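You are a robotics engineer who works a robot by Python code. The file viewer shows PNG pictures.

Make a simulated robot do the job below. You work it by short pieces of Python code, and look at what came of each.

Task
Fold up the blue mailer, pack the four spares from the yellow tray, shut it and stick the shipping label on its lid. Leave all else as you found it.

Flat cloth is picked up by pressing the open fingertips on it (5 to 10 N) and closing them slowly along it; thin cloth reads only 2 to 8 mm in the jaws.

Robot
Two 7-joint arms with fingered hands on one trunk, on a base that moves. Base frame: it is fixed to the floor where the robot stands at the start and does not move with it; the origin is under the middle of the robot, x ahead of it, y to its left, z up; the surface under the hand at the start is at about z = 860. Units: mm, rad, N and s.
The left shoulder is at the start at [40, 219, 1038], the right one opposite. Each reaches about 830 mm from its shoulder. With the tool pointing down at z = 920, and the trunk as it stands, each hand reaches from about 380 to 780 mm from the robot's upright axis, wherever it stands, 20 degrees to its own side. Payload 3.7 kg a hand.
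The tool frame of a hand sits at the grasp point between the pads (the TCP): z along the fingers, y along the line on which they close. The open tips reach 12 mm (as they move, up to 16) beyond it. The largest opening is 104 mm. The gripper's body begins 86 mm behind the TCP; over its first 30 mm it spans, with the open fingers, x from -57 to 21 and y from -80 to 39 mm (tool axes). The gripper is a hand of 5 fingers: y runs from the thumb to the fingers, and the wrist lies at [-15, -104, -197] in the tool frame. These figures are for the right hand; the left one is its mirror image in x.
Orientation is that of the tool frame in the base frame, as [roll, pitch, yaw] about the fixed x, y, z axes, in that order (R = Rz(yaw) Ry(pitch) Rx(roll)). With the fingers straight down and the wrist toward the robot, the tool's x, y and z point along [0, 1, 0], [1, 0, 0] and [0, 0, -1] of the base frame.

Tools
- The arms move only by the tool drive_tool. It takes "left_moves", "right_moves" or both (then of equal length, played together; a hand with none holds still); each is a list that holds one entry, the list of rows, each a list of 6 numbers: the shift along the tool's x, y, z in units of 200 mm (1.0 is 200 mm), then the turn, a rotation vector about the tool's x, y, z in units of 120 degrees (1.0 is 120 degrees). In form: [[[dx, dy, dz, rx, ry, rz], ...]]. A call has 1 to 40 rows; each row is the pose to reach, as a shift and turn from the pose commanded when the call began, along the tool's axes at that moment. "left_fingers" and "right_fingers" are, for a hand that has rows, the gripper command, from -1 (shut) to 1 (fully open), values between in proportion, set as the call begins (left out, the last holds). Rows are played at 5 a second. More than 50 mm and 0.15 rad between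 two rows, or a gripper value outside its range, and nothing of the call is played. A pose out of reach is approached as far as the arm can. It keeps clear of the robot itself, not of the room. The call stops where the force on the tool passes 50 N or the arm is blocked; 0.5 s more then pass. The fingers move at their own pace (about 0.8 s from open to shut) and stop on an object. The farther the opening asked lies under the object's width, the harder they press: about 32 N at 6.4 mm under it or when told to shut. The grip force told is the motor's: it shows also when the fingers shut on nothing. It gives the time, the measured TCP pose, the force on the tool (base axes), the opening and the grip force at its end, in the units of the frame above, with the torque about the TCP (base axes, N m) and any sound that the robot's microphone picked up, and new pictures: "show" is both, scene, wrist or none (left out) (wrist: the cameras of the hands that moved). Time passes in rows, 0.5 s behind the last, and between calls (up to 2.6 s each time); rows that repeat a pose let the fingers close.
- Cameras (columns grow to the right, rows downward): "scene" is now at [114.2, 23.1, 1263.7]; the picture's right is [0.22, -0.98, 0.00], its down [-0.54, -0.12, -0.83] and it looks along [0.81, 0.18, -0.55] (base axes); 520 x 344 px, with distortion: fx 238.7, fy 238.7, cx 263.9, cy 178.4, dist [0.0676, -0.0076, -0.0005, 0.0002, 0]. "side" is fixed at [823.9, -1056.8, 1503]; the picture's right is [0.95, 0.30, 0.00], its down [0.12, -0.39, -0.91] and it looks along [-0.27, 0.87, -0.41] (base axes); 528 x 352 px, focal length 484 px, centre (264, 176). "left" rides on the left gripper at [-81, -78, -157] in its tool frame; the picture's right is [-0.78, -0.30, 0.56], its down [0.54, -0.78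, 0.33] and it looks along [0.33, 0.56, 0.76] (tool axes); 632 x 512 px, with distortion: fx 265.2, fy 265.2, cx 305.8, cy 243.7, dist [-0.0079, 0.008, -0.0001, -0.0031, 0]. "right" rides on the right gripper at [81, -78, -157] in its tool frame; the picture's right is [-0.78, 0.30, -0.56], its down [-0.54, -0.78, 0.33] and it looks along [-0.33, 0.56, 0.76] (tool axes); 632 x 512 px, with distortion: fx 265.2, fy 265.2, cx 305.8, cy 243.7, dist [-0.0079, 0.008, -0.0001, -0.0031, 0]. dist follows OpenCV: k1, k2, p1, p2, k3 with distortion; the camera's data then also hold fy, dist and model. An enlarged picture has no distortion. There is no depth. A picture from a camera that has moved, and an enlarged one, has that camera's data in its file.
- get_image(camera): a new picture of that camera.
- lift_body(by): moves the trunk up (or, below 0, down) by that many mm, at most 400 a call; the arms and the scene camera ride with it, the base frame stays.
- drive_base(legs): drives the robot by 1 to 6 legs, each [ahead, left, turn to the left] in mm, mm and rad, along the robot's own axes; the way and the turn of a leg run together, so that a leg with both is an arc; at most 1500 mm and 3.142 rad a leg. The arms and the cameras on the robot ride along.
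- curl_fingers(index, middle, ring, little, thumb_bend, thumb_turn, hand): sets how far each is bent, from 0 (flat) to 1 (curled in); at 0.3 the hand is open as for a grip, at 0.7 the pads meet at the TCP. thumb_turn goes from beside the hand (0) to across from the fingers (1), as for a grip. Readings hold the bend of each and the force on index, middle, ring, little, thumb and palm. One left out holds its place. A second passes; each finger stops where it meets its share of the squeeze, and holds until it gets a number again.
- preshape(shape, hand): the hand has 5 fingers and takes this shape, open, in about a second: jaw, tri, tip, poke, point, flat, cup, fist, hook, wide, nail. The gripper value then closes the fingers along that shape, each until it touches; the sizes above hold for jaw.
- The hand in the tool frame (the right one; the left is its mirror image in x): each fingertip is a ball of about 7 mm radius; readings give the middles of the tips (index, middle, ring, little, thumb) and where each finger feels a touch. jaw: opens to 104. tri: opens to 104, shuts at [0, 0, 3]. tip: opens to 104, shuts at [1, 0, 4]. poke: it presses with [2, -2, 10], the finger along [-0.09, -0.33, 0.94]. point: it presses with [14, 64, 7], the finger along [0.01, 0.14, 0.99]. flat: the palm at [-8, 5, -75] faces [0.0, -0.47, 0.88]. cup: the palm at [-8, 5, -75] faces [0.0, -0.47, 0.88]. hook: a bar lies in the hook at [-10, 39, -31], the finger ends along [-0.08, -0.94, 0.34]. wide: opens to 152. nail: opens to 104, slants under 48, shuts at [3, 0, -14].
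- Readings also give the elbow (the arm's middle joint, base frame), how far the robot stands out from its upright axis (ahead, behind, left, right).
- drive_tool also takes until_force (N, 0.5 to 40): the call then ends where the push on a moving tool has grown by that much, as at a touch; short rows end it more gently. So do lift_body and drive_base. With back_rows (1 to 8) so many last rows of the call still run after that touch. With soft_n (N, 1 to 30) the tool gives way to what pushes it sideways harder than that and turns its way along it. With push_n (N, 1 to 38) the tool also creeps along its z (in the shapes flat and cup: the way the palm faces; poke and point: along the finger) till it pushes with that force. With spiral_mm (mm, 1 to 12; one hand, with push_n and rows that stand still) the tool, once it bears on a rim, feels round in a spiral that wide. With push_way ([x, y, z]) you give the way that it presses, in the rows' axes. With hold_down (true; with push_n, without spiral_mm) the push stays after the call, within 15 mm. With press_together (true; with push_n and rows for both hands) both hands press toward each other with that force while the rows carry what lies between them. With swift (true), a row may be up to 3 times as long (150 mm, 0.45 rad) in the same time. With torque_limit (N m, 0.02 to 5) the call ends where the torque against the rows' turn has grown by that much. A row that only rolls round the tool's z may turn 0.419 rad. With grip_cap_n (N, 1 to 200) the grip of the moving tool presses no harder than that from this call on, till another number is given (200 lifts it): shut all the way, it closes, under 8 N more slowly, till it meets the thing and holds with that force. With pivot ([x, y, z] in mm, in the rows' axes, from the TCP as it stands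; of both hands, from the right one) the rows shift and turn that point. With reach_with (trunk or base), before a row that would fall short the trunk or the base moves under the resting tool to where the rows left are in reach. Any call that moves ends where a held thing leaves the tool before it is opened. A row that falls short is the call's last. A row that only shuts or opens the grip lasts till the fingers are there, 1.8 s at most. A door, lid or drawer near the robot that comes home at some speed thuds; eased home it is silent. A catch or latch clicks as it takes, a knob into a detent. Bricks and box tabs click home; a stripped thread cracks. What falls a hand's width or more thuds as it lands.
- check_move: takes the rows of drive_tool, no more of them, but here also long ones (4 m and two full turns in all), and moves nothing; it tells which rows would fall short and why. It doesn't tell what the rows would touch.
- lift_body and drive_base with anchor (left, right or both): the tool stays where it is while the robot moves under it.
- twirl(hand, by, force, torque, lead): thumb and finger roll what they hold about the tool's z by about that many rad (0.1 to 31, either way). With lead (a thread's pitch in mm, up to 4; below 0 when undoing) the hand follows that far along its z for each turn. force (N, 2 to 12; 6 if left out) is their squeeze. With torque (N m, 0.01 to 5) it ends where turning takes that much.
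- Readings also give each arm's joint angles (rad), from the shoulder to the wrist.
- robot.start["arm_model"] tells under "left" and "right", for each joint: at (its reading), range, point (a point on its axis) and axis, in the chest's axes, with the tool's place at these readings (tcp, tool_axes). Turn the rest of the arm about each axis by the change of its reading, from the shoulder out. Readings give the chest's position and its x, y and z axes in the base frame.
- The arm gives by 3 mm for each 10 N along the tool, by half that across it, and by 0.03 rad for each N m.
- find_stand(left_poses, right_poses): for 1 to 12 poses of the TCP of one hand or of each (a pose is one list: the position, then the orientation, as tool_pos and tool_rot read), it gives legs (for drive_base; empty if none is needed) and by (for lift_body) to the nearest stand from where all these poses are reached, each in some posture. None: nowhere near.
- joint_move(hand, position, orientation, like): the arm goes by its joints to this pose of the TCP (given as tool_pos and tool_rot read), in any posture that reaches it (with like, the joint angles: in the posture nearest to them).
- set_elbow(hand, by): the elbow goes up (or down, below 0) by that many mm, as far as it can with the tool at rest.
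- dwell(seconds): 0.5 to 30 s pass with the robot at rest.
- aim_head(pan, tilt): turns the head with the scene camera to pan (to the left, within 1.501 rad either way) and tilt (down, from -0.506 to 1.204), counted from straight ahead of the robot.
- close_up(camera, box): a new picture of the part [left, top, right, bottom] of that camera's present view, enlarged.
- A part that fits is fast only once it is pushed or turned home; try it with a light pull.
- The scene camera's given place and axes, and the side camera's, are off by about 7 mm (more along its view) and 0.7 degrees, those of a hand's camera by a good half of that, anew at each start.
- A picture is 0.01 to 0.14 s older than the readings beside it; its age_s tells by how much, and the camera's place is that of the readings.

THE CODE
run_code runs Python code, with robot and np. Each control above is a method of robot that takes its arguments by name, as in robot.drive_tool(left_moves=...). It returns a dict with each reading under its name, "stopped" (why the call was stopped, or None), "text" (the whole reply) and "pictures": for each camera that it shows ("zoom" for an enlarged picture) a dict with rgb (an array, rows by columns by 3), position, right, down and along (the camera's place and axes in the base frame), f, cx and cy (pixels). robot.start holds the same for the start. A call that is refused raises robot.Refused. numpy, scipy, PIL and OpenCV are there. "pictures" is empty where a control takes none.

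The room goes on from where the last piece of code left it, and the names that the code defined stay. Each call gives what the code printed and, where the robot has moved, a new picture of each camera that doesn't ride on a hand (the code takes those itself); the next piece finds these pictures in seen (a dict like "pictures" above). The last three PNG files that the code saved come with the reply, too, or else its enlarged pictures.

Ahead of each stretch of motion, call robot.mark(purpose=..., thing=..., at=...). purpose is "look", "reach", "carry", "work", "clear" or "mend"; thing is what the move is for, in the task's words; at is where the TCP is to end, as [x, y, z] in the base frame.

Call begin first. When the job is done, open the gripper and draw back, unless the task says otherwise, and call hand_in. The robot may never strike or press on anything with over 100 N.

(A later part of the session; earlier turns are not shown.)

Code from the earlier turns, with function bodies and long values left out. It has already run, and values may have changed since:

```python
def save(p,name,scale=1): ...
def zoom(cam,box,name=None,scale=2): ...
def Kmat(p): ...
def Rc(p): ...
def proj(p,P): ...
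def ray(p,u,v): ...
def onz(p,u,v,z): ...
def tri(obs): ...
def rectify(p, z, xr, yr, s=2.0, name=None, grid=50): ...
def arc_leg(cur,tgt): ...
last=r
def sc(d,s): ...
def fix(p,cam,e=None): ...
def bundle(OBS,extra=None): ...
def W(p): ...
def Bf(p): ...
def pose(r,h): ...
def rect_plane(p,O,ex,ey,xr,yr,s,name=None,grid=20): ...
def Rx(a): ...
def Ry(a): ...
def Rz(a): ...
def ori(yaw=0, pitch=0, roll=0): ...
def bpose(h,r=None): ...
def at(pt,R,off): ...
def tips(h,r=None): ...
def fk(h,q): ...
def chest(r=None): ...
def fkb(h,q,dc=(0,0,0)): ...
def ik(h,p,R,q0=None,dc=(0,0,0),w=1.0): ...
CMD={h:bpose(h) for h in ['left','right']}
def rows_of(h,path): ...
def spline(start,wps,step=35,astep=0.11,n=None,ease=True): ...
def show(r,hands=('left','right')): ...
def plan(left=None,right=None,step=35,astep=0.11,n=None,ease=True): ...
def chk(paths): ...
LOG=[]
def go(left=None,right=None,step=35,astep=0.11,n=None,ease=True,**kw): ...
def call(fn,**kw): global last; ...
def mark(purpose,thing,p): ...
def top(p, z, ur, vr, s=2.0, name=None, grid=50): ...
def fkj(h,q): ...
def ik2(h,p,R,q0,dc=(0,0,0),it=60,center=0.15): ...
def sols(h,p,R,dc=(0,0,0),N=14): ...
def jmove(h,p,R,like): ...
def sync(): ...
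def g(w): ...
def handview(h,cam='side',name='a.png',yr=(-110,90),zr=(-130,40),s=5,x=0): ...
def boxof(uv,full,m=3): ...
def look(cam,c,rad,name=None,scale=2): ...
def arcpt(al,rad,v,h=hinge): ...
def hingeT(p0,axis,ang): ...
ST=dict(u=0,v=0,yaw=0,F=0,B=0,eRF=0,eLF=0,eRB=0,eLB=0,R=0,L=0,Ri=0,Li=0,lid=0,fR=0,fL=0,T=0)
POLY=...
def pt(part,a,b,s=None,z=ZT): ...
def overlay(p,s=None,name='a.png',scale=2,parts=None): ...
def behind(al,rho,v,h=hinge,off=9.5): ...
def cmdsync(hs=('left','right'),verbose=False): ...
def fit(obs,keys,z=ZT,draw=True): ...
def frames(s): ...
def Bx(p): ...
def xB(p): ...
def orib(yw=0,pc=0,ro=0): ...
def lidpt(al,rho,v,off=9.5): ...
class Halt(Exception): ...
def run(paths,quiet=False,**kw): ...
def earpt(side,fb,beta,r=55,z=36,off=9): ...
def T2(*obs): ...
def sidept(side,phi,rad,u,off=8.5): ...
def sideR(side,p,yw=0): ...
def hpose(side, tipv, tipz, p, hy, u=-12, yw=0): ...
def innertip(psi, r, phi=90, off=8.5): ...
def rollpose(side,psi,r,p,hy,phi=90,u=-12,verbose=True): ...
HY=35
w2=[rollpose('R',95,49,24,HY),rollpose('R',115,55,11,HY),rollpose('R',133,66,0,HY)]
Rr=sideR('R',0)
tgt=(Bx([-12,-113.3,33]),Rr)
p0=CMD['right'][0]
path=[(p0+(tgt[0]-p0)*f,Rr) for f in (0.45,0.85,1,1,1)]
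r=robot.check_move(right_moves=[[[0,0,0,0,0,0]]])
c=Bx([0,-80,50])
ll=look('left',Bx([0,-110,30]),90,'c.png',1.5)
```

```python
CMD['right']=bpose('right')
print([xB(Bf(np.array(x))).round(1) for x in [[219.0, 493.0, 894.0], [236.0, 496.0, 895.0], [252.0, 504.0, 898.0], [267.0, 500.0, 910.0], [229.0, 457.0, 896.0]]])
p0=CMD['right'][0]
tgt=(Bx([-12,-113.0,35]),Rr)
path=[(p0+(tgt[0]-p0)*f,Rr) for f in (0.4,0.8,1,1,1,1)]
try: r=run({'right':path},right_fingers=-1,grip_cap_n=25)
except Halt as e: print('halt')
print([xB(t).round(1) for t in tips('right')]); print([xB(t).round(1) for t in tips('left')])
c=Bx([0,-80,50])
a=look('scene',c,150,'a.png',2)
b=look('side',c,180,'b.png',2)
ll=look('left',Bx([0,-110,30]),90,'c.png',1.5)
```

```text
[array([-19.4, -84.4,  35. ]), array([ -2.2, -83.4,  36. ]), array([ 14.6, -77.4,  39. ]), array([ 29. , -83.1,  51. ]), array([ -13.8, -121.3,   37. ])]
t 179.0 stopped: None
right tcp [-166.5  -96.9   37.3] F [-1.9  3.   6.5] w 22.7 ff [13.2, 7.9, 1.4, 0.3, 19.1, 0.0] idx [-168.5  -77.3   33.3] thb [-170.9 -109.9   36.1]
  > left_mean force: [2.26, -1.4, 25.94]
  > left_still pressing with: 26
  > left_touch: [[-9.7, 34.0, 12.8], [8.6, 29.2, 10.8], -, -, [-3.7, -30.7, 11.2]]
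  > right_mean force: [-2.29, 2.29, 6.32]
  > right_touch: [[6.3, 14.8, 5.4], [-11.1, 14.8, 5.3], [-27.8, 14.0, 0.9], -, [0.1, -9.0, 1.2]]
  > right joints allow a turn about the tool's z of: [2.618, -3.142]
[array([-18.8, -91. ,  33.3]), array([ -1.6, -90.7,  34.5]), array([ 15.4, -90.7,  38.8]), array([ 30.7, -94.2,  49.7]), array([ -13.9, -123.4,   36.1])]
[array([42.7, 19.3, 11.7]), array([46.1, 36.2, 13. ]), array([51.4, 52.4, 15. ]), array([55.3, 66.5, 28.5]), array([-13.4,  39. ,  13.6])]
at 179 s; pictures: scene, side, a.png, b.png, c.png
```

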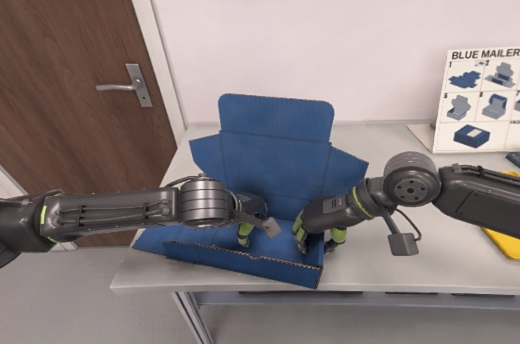

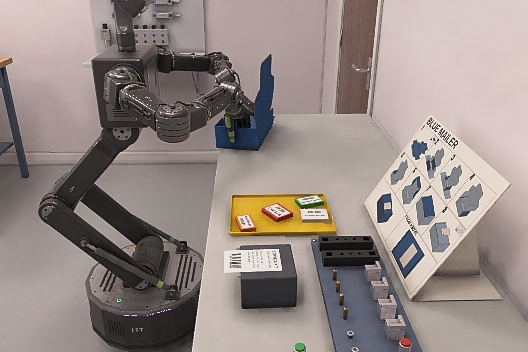

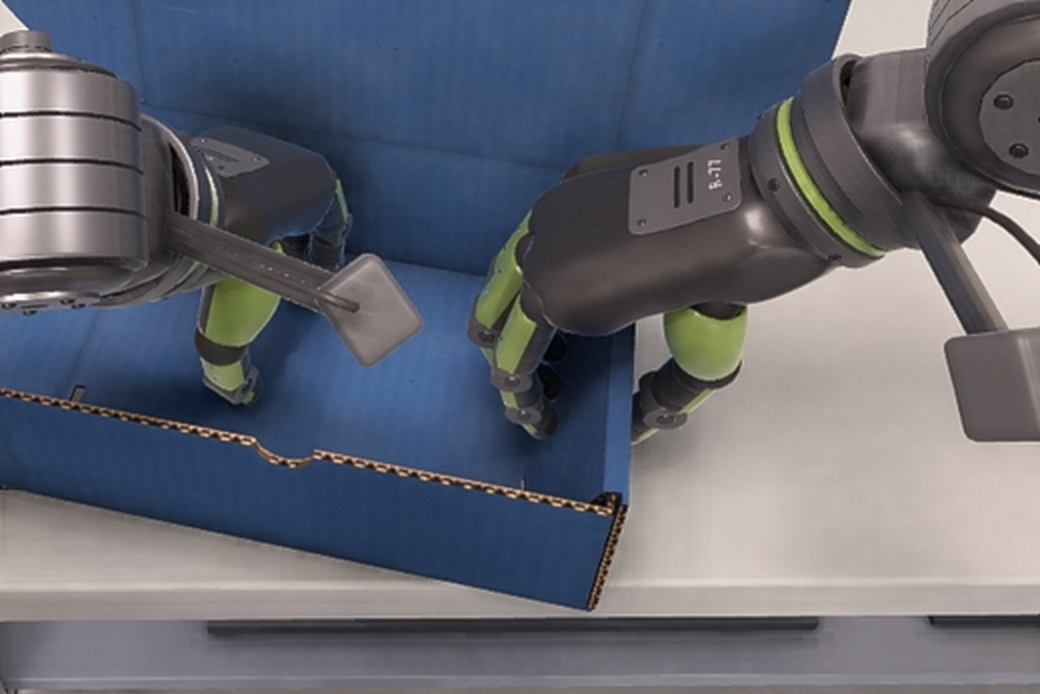

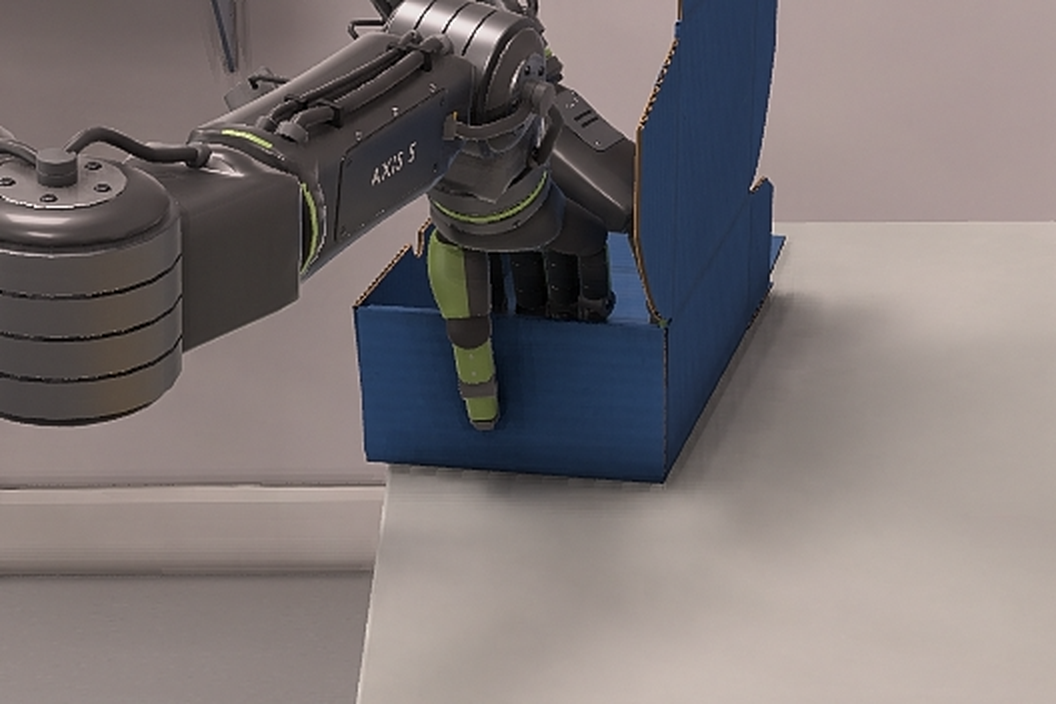

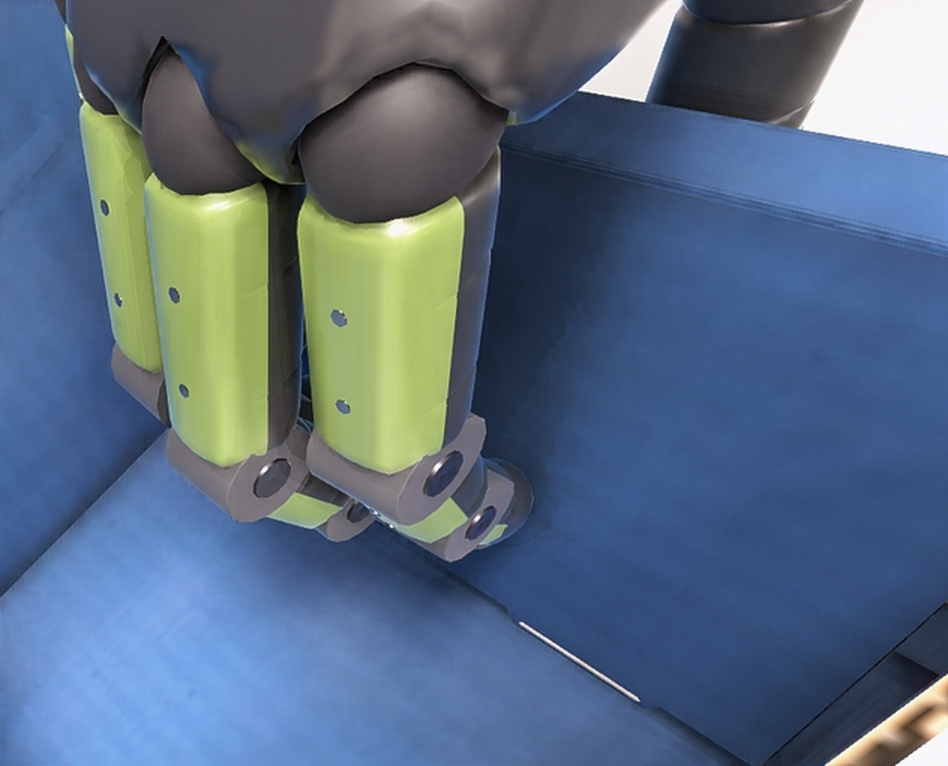

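```python
l1=look('left',Bx([-40,-95,5]),30,'a.png',1.5)
l2=look('scene',Bx([-70,-110,70]),35,'b.png',2)
l3=look('right',Bx([-70,-112,70]),50,'c.png',1.5)
print(last['text'])
```

```text
clock: 179.0
left_tool_pos: [237.1, 612.7, 874.6]
left_tool_rot: [3.133, 0.002, 1.464]
left_contact_force: [2.4, -1.8, 26.7]
left_mean force: [2.26, -1.4, 25.94]
left_still pressing with: 26
left_ft_torque: [-0.19, -0.16, -0.02]
left_gripper_width: 47.2
left_gripper_force: 0.5
left_shape: jaw
left_bend: [0.51, 0.51, 0.51, 0.51, 0.52, 1.0]
left_finger forces: [12.5, 2.6, 0.0, 0.0, 10.8, 0.1]
left_fingertips: [[-6.0, 32.1, 4.2], [11.2, 31.6, 2.8], [28.2, 33.1, 0.8], [42.8, 33.9, -12.7], [0.6, -27.0, 1.8]]
left_touch: [[-9.7, 34.0, 12.8], [8.6, 29.2, 10.8], -, -, [-3.7, -30.7, 11.2]]
left_joint angles: [1.375, 0.593, -1.504, 2.082, 0.833, -1.29, 1.112]
left_elbow: [-7.9, 898.5, 1062.0]
right_tool_pos: [228.9, 468.7, 896.3]
right_tool_rot: [3.13, 0.0, -3.02]
right_contact_force: [-2.8, 2.2, 6.5]
right_mean force: [-2.29, 2.29, 6.32]
right_ft_torque: [0.16, 0.03, 0.05]
right_gripper_width: 22.7
right_gripper_force: 25.1
right_shape: jaw
right_bend: [0.61, 0.61, 0.62, 0.65, 0.62, 1.0]
right_finger forces: [13.2, 7.9, 1.4, 0.3, 19.1, 0.0]
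right_fingertips: [[6.3, 18.6, 4.2], [-11.0, 18.9, 3.0], [-27.9, 18.9, -1.3], [-43.2, 15.5, -12.2], [1.4, -13.7, 1.0]]
right_touch: [[6.3, 14.8, 5.4], [-11.1, 14.8, 5.3], [-27.8, 14.0, 0.9], -, [0.1, -9.0, 1.2]]
right_joint angles: [1.375, 0.949, -1.407, 2.084, 1.648, -0.995, -0.281]
right_elbow: [204.7, 78.2, 1078.1]
right joints allow a turn about the tool's z of: [2.618, -3.142]
trunk travel left (down, up): [-351.0, 121.0]
robot x, y, heading: [-174.3, 436.9, 0.335]
stands out: [514.0, 375.0, 442.0, 532.0]
chest position: [-173.4, 437.2, 1112.6]
chest axes: [[0.944, 0.3299, 0.0011], [-0.3299, 0.944, 0.0004], [-0.0009, -0.0008, 1.0]]
head pan, tilt: [-0.002, 0.721]
at 179 s; pictures: a.png, b.png, c.png
```

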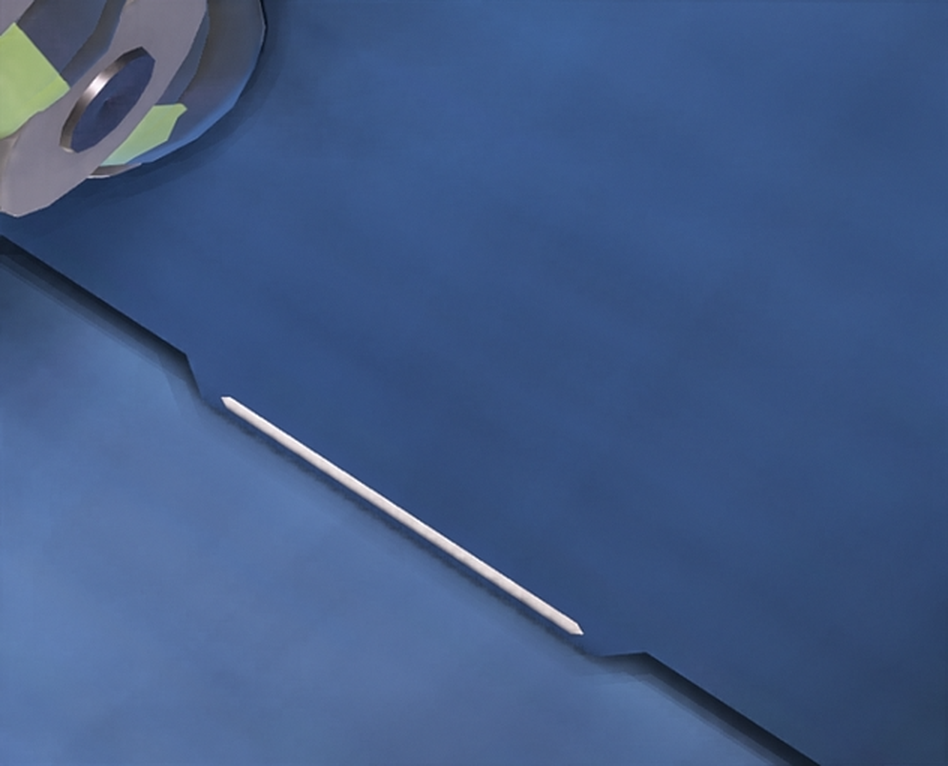

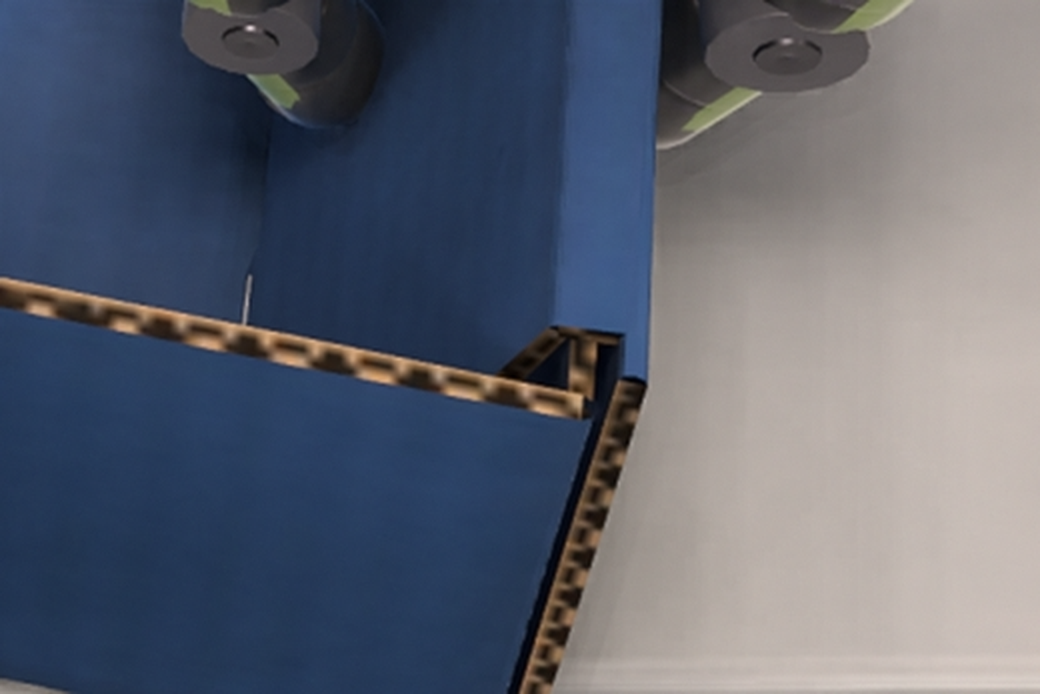

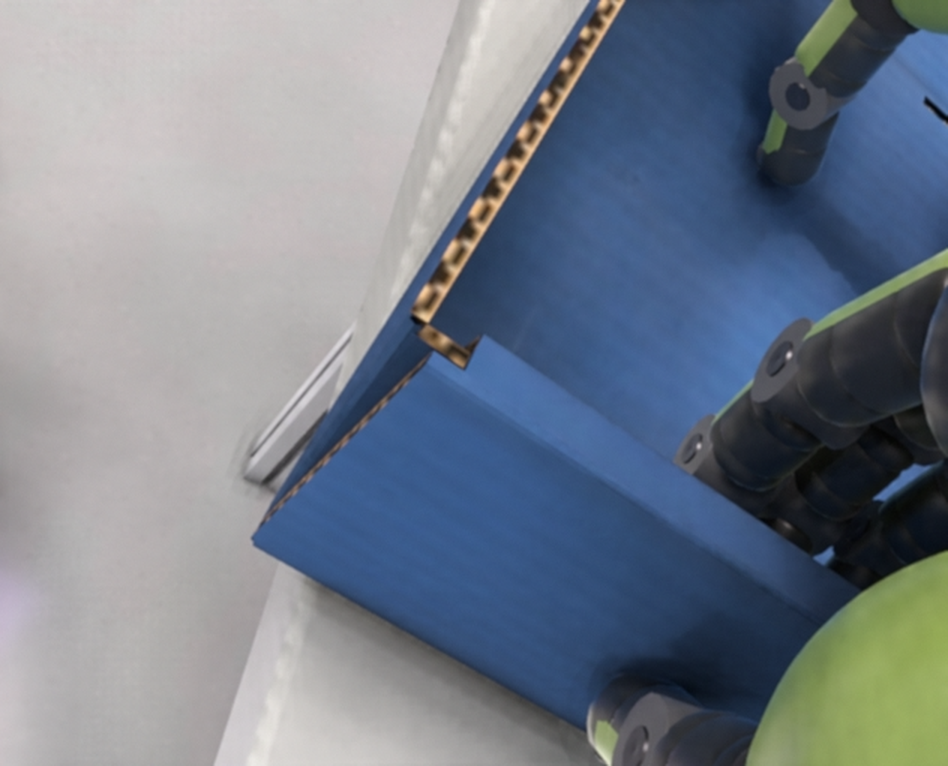

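```python
p0=CMD['right'][0]
R2=sideR('R',4)
tg=Bx([-12,-112.0,38])
path=[(p0+(tg-p0)*f,sideR('R',4*f)) for f in (0.5,1,1,1,1)]
try: r=run({'right':path},right_fingers=-1,grip_cap_n=200)
except Halt as e: print('halt')
print([xB(t).round(1) for t in tips('right')], last['right_gripper_force'])
ll=look('left',Bx([0,-110,30]),90,'c.png',1.5)
l2=look('scene',Bx([-50,-100,50]),60,'b.png',2)
```

```text
t 180.5 stopped: None
right tcp [-166.1 -101.8   36.6] F [-2.6 -5.3  0. ] w 14.2 ff [12.1, 4.6, 1.3, 0.1, 24.6, 0.0] idx [-171.4  -88.1   35.3] thb [-169.7 -108.3   36.1]
  > left_mean force: [1.43, 1.31, 26.38]
  > left_still pressing with: 26
  > left_touch: [[-9.9, 33.3, 10.5], [8.4, 30.2, 11.0], -, -, [-3.0, -31.5, 10.7]]
  > right_mean force: [-1.72, -5.85, 0.0]
  > right_touch: [[7.9, 5.4, 2.1], [-11.4, 6.5, 1.0], [-27.2, 5.9, -0.9], -, [1.7, -2.8, -0.4]]
  > right joints allow a turn about the tool's z of: [2.618, -3.142]
[array([ -19.3, -102.2,   35.3]), array([   0.1, -103.7,   35.7]), array([  16. , -103.2,   38.4]), array([  30.9, -101.1,   50.2]), array([ -13.1, -121.6,   36.1])] 31.7
at 180 s; pictures: scene, side, c.png, b.png
```

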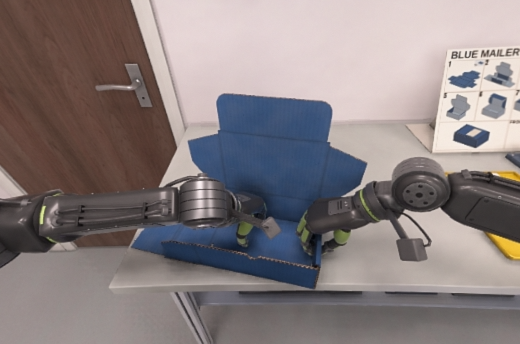

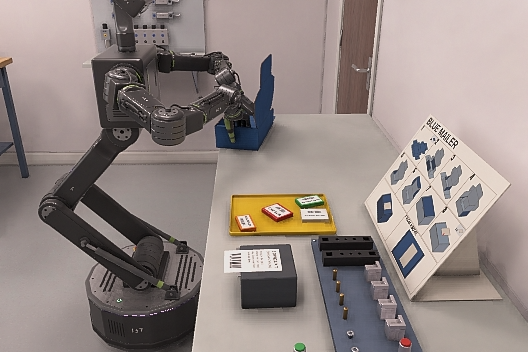

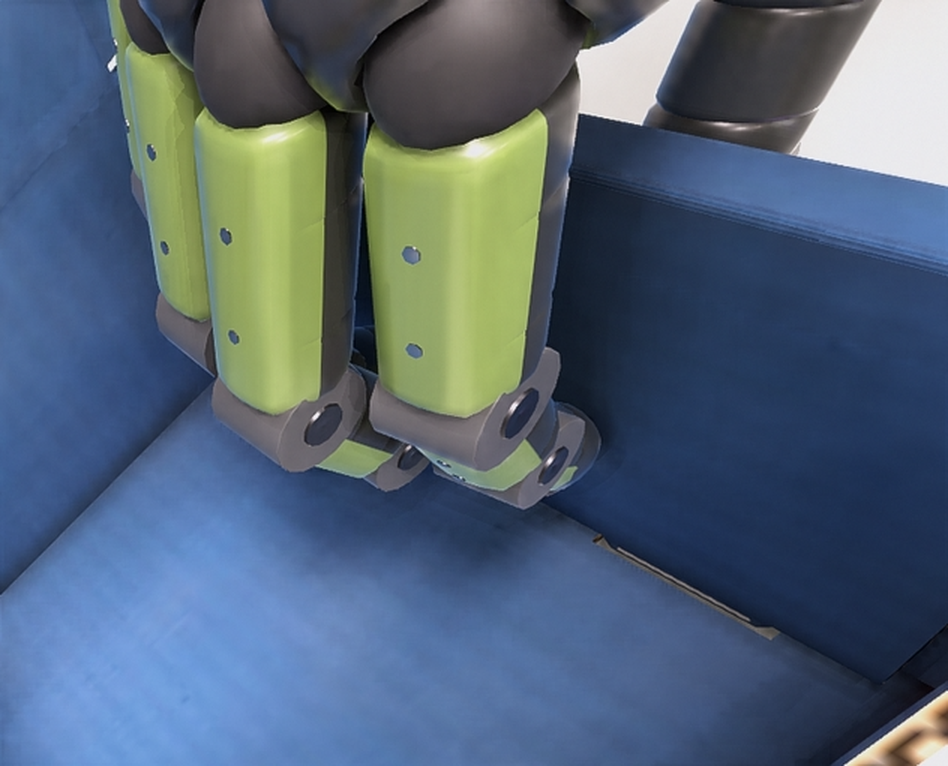

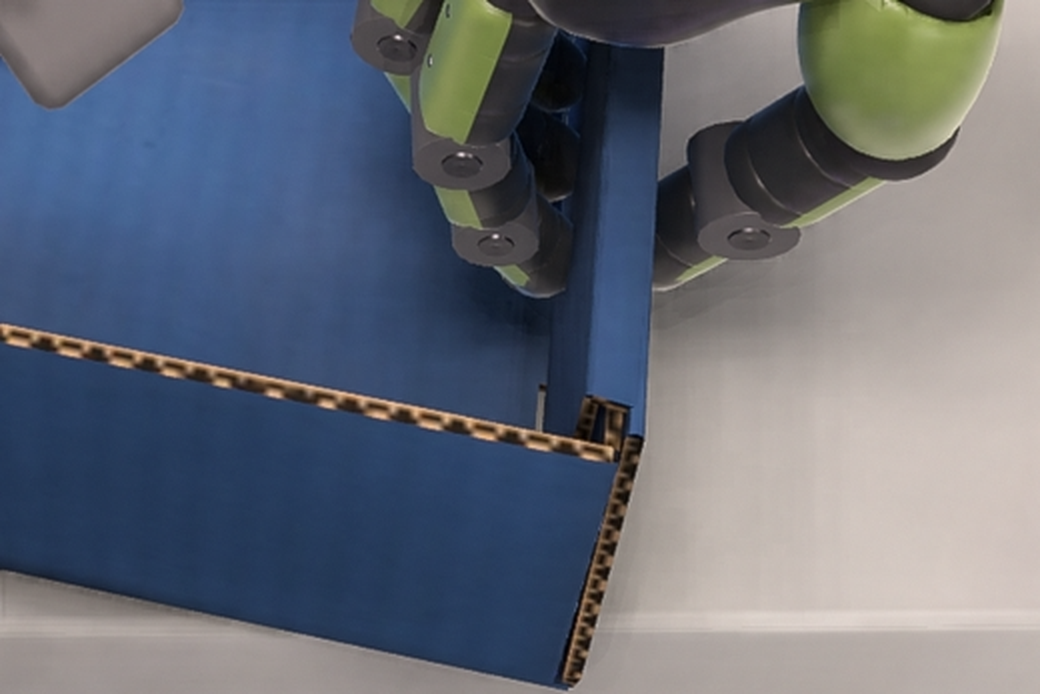

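```python
import linecache
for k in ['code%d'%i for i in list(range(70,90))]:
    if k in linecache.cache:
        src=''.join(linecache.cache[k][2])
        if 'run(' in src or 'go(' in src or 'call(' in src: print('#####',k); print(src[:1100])
print([ (i,[l for l in r['text'].split('\n') if 'sound' in l.lower() or 'click' in l]) for i,r in enumerate(LOG) if 'sound' in r['text'].lower() or 'click' in r['text']])
print(POLY['eRF'],POLY['fR'],POLY['T'],POLY['lid'])
```

```text
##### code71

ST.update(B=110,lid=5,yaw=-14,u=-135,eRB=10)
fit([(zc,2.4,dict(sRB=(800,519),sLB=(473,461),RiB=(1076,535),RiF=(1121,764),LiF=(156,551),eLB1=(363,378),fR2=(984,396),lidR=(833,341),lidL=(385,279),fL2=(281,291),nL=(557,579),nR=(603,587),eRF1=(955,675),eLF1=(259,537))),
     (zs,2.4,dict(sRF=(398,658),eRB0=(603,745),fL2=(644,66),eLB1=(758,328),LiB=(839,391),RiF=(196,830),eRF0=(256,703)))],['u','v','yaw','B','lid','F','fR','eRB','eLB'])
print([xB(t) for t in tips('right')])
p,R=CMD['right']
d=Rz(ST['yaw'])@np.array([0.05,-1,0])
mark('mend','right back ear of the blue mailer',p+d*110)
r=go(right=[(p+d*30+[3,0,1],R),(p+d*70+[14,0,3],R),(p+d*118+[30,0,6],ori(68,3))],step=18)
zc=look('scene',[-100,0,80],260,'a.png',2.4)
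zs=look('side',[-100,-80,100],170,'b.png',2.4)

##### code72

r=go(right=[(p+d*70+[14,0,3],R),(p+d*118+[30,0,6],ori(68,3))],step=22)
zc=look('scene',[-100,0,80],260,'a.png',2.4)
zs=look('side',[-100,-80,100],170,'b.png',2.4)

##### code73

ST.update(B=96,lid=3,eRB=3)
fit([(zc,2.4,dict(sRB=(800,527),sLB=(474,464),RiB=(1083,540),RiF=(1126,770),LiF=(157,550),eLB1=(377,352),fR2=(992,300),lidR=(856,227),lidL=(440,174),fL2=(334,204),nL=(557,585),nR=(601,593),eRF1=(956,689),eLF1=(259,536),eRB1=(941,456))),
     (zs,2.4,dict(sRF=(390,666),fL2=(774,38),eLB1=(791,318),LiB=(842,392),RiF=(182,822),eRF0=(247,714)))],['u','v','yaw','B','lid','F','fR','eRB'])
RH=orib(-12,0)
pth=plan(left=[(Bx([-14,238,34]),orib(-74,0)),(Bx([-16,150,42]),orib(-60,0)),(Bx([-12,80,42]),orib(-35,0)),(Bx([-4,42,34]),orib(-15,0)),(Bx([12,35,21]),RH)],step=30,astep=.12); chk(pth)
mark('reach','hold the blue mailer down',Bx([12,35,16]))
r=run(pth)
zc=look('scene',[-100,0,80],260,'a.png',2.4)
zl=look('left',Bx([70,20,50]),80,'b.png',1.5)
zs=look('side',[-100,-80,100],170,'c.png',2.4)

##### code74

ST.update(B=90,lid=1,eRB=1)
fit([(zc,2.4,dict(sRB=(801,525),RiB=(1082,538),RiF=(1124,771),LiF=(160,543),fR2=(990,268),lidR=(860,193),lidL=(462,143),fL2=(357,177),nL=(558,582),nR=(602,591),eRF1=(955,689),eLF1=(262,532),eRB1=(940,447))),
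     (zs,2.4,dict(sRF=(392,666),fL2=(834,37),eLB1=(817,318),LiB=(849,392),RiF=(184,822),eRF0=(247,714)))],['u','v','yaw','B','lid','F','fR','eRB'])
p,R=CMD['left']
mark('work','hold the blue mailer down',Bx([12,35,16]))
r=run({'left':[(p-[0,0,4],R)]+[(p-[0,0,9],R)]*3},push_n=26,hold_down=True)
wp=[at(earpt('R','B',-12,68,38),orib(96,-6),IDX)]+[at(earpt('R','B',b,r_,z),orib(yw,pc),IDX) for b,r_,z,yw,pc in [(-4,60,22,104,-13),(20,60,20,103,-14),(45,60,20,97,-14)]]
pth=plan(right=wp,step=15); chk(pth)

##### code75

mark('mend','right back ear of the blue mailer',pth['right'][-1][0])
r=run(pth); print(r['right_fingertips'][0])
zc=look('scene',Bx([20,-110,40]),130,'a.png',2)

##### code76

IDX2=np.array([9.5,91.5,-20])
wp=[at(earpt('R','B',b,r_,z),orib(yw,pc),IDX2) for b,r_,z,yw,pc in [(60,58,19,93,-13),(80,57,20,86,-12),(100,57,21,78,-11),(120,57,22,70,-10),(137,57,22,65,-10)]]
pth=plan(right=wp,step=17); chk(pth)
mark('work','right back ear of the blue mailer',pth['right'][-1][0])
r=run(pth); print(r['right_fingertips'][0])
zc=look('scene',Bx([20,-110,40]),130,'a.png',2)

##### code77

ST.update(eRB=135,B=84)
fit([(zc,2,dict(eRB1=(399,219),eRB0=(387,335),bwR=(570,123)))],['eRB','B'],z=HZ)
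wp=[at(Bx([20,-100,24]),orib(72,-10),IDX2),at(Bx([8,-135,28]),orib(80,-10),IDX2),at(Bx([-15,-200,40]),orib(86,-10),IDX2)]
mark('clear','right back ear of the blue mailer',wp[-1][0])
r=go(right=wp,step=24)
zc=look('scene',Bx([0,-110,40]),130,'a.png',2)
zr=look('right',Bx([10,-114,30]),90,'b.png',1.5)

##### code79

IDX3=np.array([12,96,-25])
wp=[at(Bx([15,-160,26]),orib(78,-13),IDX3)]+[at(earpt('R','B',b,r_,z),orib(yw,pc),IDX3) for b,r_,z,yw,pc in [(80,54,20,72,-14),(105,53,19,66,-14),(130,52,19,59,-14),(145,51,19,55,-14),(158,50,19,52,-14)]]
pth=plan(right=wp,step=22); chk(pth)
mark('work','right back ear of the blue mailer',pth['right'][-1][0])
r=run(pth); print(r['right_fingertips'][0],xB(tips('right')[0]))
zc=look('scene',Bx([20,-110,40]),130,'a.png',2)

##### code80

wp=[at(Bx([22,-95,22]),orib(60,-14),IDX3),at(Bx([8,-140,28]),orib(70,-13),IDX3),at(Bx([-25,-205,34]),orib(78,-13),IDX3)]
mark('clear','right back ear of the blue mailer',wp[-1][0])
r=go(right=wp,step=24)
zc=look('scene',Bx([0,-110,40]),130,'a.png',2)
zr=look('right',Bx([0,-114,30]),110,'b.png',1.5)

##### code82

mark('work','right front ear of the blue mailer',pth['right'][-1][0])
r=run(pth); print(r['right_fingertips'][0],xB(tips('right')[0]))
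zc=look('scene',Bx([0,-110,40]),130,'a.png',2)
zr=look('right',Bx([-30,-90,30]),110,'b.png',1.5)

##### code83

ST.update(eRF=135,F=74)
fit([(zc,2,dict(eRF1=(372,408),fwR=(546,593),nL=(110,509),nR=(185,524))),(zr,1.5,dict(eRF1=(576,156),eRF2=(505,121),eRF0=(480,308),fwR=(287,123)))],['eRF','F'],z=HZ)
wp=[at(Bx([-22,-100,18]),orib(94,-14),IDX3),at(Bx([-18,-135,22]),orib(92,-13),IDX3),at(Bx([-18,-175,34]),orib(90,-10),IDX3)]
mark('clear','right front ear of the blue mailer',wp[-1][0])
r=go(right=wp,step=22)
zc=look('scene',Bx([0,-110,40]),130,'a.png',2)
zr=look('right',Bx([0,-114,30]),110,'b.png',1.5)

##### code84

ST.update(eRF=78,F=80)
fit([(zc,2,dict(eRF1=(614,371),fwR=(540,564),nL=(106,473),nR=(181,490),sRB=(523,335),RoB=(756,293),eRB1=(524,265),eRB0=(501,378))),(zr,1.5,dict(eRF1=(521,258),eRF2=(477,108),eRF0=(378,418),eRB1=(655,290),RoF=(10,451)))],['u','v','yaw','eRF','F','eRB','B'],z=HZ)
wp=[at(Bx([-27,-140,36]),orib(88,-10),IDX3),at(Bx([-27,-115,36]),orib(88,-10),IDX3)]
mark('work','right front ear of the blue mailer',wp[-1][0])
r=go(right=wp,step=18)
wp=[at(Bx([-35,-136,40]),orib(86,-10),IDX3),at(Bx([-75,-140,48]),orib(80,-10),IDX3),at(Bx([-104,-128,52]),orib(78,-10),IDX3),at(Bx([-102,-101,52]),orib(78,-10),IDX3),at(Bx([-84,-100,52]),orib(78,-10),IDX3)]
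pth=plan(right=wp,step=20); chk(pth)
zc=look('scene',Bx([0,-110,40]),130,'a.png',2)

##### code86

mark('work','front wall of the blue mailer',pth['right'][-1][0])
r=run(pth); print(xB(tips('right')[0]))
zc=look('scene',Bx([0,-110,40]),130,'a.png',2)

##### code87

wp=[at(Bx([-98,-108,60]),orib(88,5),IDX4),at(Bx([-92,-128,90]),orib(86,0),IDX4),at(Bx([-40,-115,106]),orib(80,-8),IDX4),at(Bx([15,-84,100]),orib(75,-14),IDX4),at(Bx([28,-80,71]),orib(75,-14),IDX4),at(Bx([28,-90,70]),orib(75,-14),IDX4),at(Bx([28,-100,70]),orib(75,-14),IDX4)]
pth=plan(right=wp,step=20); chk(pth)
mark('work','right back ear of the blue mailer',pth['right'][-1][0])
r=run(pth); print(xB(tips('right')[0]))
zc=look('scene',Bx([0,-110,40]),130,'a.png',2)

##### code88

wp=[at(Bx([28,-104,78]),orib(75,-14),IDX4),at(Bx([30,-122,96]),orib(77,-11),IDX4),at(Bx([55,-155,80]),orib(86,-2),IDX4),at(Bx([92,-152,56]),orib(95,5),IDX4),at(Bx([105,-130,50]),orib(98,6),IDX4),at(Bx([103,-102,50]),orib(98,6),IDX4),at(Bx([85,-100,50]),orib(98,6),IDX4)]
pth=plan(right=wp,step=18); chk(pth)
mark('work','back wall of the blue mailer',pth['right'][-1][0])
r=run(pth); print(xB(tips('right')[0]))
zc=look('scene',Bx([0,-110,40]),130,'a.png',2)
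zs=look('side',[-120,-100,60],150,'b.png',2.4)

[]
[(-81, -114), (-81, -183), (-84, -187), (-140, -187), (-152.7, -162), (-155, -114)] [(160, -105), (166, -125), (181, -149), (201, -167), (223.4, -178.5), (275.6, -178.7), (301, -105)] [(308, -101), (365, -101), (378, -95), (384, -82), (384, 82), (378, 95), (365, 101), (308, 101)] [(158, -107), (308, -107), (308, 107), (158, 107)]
at 180 s; pictures: none, as the robot has not moved
```

```python
l1=look('left',Bx([-40,-110,3]),28,'a.png',1.5)
l2=look('scene',Bx([-60,-112,75]),25,'b.png',2)
l3=look('side',Bx([40,-115,45]),60,'c.png',2)
```

```text
at 180 s; pictures: a.png, b.png, c.png
```

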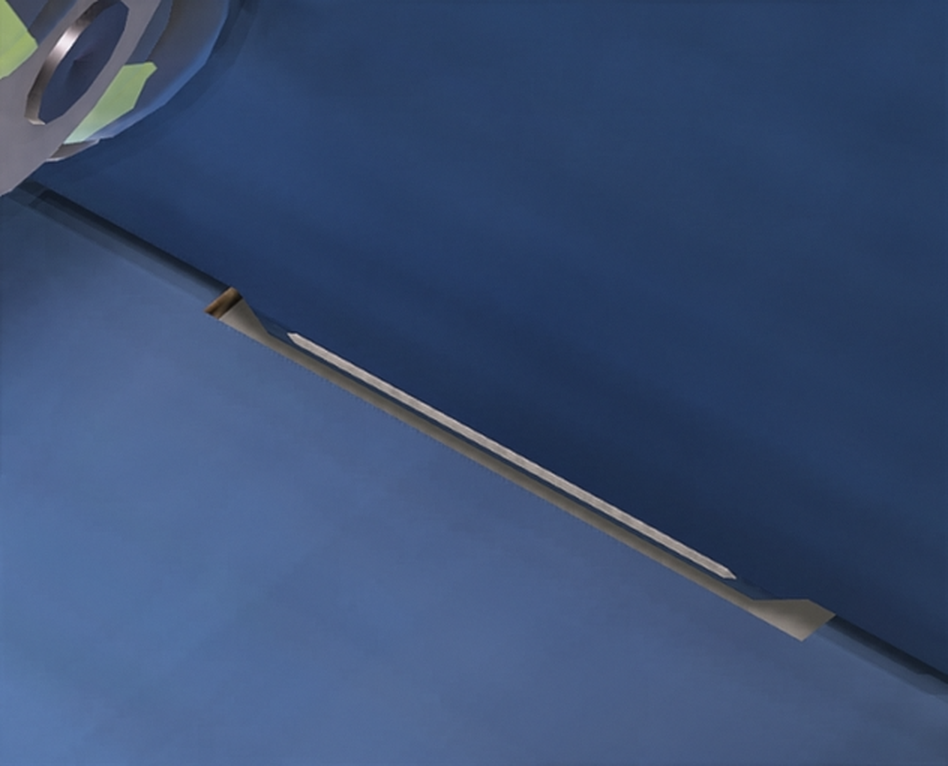

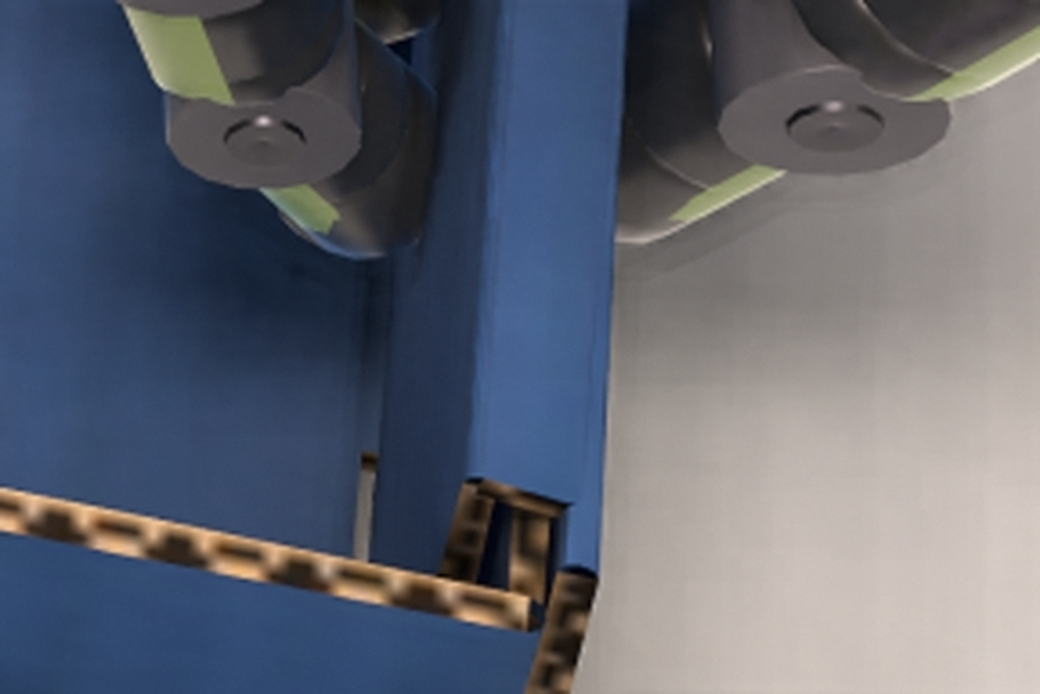

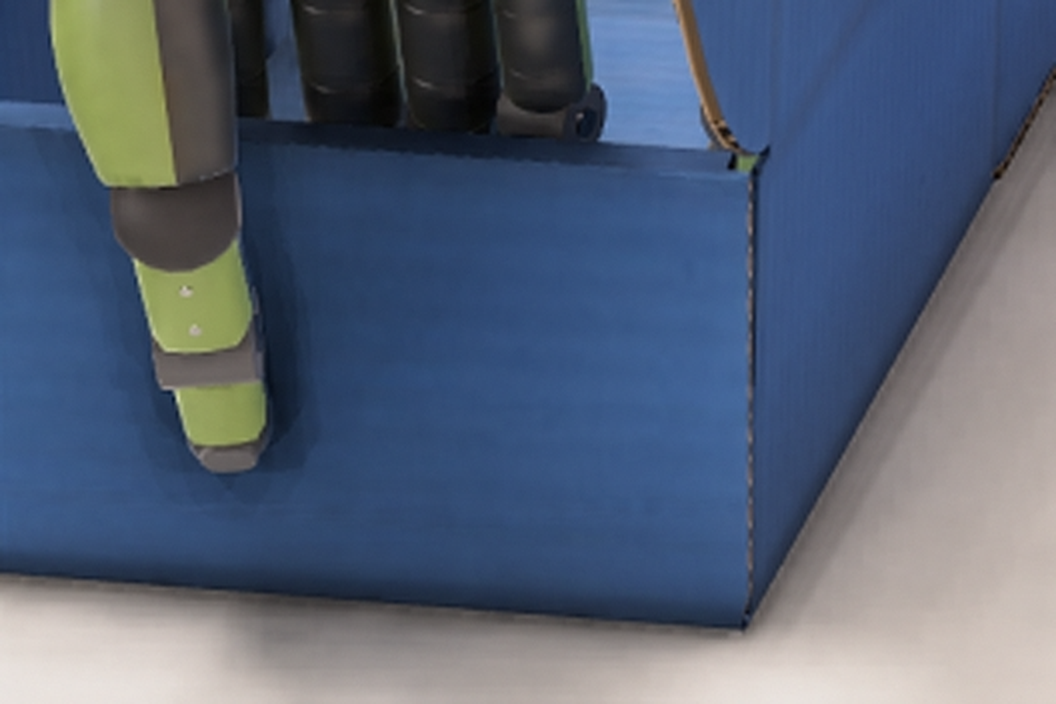

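```python
p0=CMD['right'][0]
tg=Bx([-12,-113.0,33.5])
path=[(p0+(tg-p0)*f,sideR('R',4-10*f)) for f in (0.3,0.65,1,1)]
try: r=run({'right':path})
except Halt as e: print('halt')
print([xB(t).round(1) for t in tips('right')], last['right_gripper_force'])
print([l for l in last['text'].split('\n') if 'sound' in l or 'click' in l])
l1=look('left',Bx([-40,-110,3]),28,'a.png',1.5)
l2=look('scene',Bx([-60,-112,75]),25,'b.png',2)
```

```text
t 181.4 stopped: None
right tcp [-167.3 -100.3   36.6] F [-3.  -5.4  8.8] w 13.4 ff [12.7, 5.4, 2.0, 0.0, 25.8, 0.0] idx [-171.7  -89.3   33.8] thb [-171.6 -108.8   37. ]
  > left_still pressing with: 26
  > left_touch: [[-9.0, 32.8, 11.8], [8.2, 30.0, 10.8], -, -, [-2.5, -30.7, 11.0]]
  > right_touch: [[6.5, 6.1, 2.3], [-9.6, 5.1, 2.6], [-26.7, 5.7, -1.5], -, [2.2, -3.6, 0.0]]
  > right joints allow a turn about the tool's z of: [2.618, -2.967]
  > heard: click, click
[array([ -19.2, -103.4,   33.8]), array([  -0.8, -102.9,   34.6]), array([  14.2, -103.5,   36.4]), array([ 29.8, -98.5,  48.3]), array([ -14.9, -122.4,   37. ])] 32.2
['heard: click, click']
at 181 s; pictures: scene, side, a.png, b.png
```

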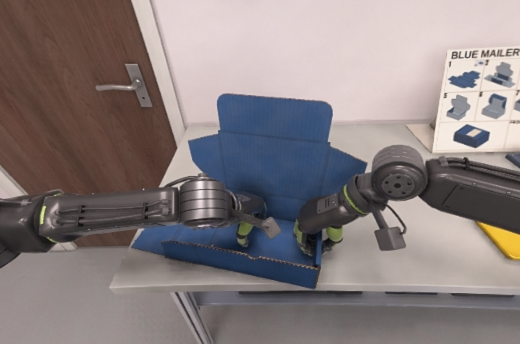

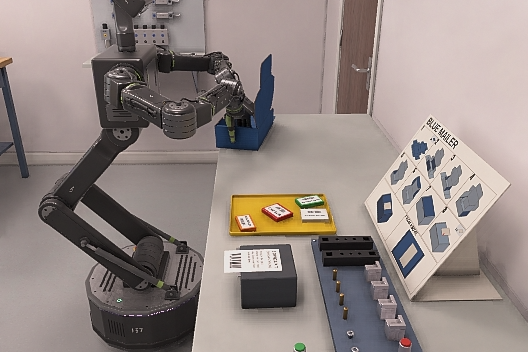

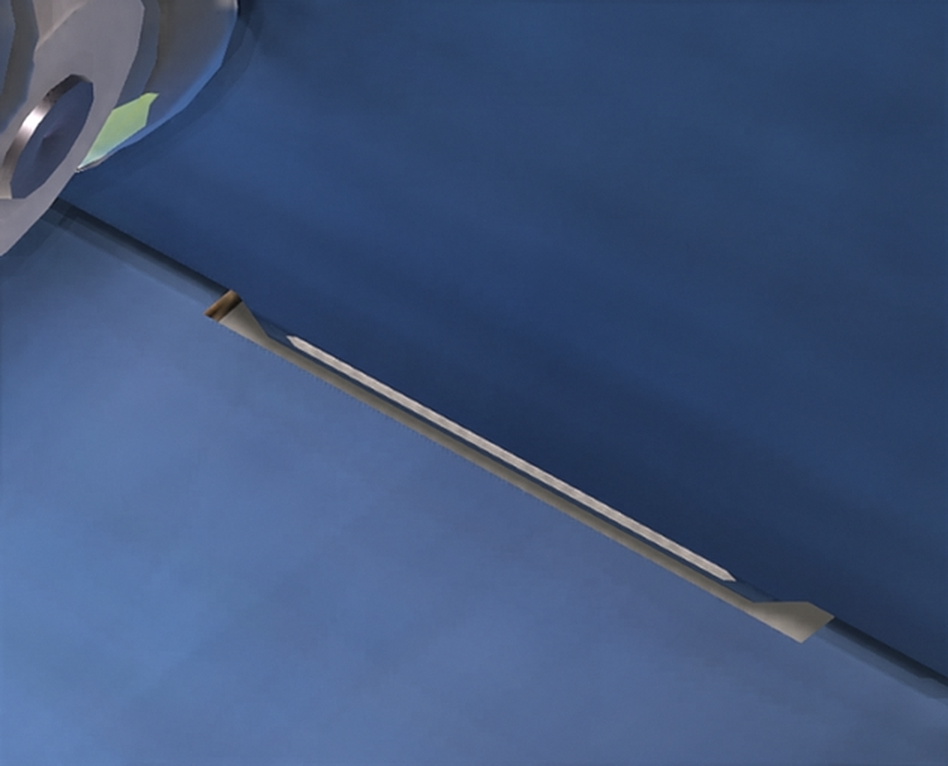

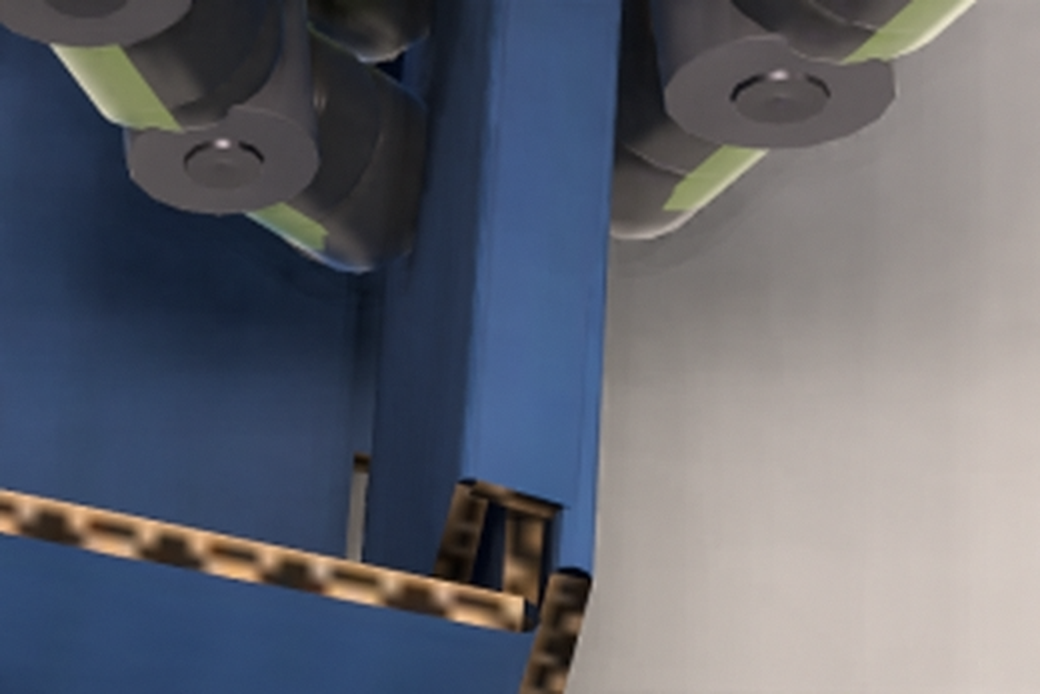

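```python
ST.update(R=90,Ri=180,F=89,B=89.5)
IDXL=np.array([-11,97,-25.])
def leftset():
    out=[]
    out+=[at(earpt('L','F',b,r_,z),orib(-yw,pc),IDXL) for b,r_,z,yw,pc in [(-4,60,17,72,-14),(45,58,19,82,-14),(95,55,19,92,-14),(143,52,19,94,-14)]]
    out+=[at(earpt('L','B',b,r_,z),orib(-yw,pc),IDXL) for b,r_,z,yw,pc in [(-4,60,22,104,-13),(45,60,20,97,-14),(100,57,21,78,-14),(150,51,19,55,-14)]]
    out+=[at(Bx([-10,305,-10]),orib(-80,8),IDXL),at(sidept('L',45,146,-10),orib(-90,22),IDXL)]
    out+=[rollpose('L',ps,r_,p_,HY,phi=ph,verbose=False) for ps,r_,p_,ph in [(3,62,35,70),(30,55,44,90),(75,49,35,90),(133,66,0,90)]]
    return out
S0=dict(ST)
for u in (-120,-90,-60):
  for yw in (0,7,14):
    ST.update(u=u,v=52,yaw=yw); q=np.array(last['left_joint angles']); res=[]
    for p,R in leftset():
        q,e,el,mg=ik2('left',p,R,q,center=0.1); res.append('%.2f'%mg if e<1 else 'X%d'%e)
    qr,e,el,mg=ik2('right',Bx([-12,-113,35]),sideR('R',0),last['right_joint angles'])
    print(u,yw,' '.join(res),'| right',round(e,1),round(mg,2))
ST.update(S0)
```

```text
-120 0 0.35 0.61 0.54 0.57 0.30 0.42 0.60 0.56 0.50 0.29 0.40 0.53 0.60 0.63 | right 0.0 0.69
-120 7 0.20 0.45 0.59 0.54 0.37 0.49 0.62 0.46 0.48 0.51 0.53 0.64 0.61 0.56 | right 0.0 0.68
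-120 14 0.04 0.30 0.47 0.43 0.44 0.56 0.48 0.35 0.34 0.22 0.09 0.50 0.47 0.47 | right 0.0 0.61
-90 0 0.46 0.59 0.52 0.55 0.26 0.38 0.58 0.68 0.42 0.24 0.36 0.49 0.57 0.61 | right 0.0 0.72
-90 7 0.30 0.57 0.57 0.60 0.33 0.45 0.63 0.58 0.65 0.41 0.50 0.62 0.69 0.67 | right 0.0 0.65
-90 14 0.14 0.41 0.59 0.55 0.41 0.53 0.60 0.47 0.37 0.33 0.66 0.61 0.58 0.59 | right 0.0 0.56
-60 0 0.57 0.56 0.49 0.52 X31 X34 X89 X118 X24 X46 X146 X147 X110 X103 | right 0.0 0.69
-60 7 0.40 0.63 0.55 0.58 0.29 0.42 0.60 0.69 0.60 0.36 0.47 0.59 0.66 0.64 | right 0.0 0.61
-60 14 0.24 0.52 0.61 0.62 0.38 0.50 0.65 0.59 0.47 0.61 0.61 0.72 0.70 0.70 | right 0.0 0.52
at 181 s; pictures: none, as the robot has not moved
```

```python
cmdsync(['left'],True)
S0=dict(ST); S1=dict(ST); S1.update(u=-90,v=58,yaw=5)
def withS(s,f):
    old=dict(ST); ST.update(s)
    try: return f()
    finally: ST.update(old)
def lerpS(a,b,t): 
    s=dict(a); s.update({k:a[k]+(b[k]-a[k])*t for k in ('u','v','yaw')}); return s
sm=lambda t:(lambda x:x*x*(3-2*x))(np.clip(t,0,1))
pr=xB(bpose('right')[0]); print(pr)
wl=[(Bx([4,38,26]),orib(-13,0)),(Bx([-12,80,42]),orib(-35,0)),(Bx([-16,150,44]),orib(-60,0)),(Bx([-12,238,46]),orib(-74,0))]+withS(S1,lambda:[(Bx([20,290,52]),orib(-90,-4)),(Bx([75,325,52]),orib(-98,-8))])
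pl=spline(CMD['left'],wl,32,0.11); n=len(pl); print(n)
N=n+2; pl=pl+[pl[-1]]*2
prr=[]
for i in range(N):
    t=sm((i+1-(N-8))/8); prr.append(withS(lerpS(S0,S1,t),lambda:(Bx([pr[0],-112.5,36.3]),sideR('R',-3))))
for i in range(N):
    s=lerpS(S0,S1,sm((i+1-(N-8))/8)); print(i,withS(s,lambda:xB(pl[i][0])).round(0))
pth={'left':pl,'right':prr}; chk(pth)
```

```text
left cmd [-113.4   38.5   -0.8] kept [-113.3   38.7    0.2] meas [-110.1   36.5   15.3] resid 1.3
[ -12.5 -113.2   36.6]
18
0 [ 5. 37. 24.]
1 [ 1. 43. 31.]
2 [-3. 51. 36.]
3 [-7. 62. 39.]
4 [-11.  75.  42.]
5 [-14.  89.  42.]
6 [-15. 105.  43.]
7 [-16. 125.  43.]
8 [-16. 148.  44.]
9 [-13. 179.  45.]
10 [-10. 217.  45.]
11 [-15. 250.  47.]
12 [-22. 281.  49.]
13 [-23. 304.  51.]
14 [-18. 320.  52.]
15 [ -2. 330.  52.]
16 [ 30. 335.  52.]
17 [ 66. 336.  52.]
18 [ 73. 328.  52.]
19 [ 75. 325.  52.]
every row is in reach
left fingertips at the last pose, as now bent (base frame): [[183.0, 936.0, 906.0], [200.0, 940.0, 907.0], [217.0, 943.0, 909.0], [232.0, 945.0, 921.0], [173.0, 993.0, 917.0]]
right fingertips at the last pose, as now bent (base frame): [[274.0, 538.0, 892.0], [291.0, 546.0, 893.0], [305.0, 553.0, 895.0], [317.0, 562.0, 907.0], [287.0, 523.0, 894.0]]
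at 181 s; pictures: scene, side
```

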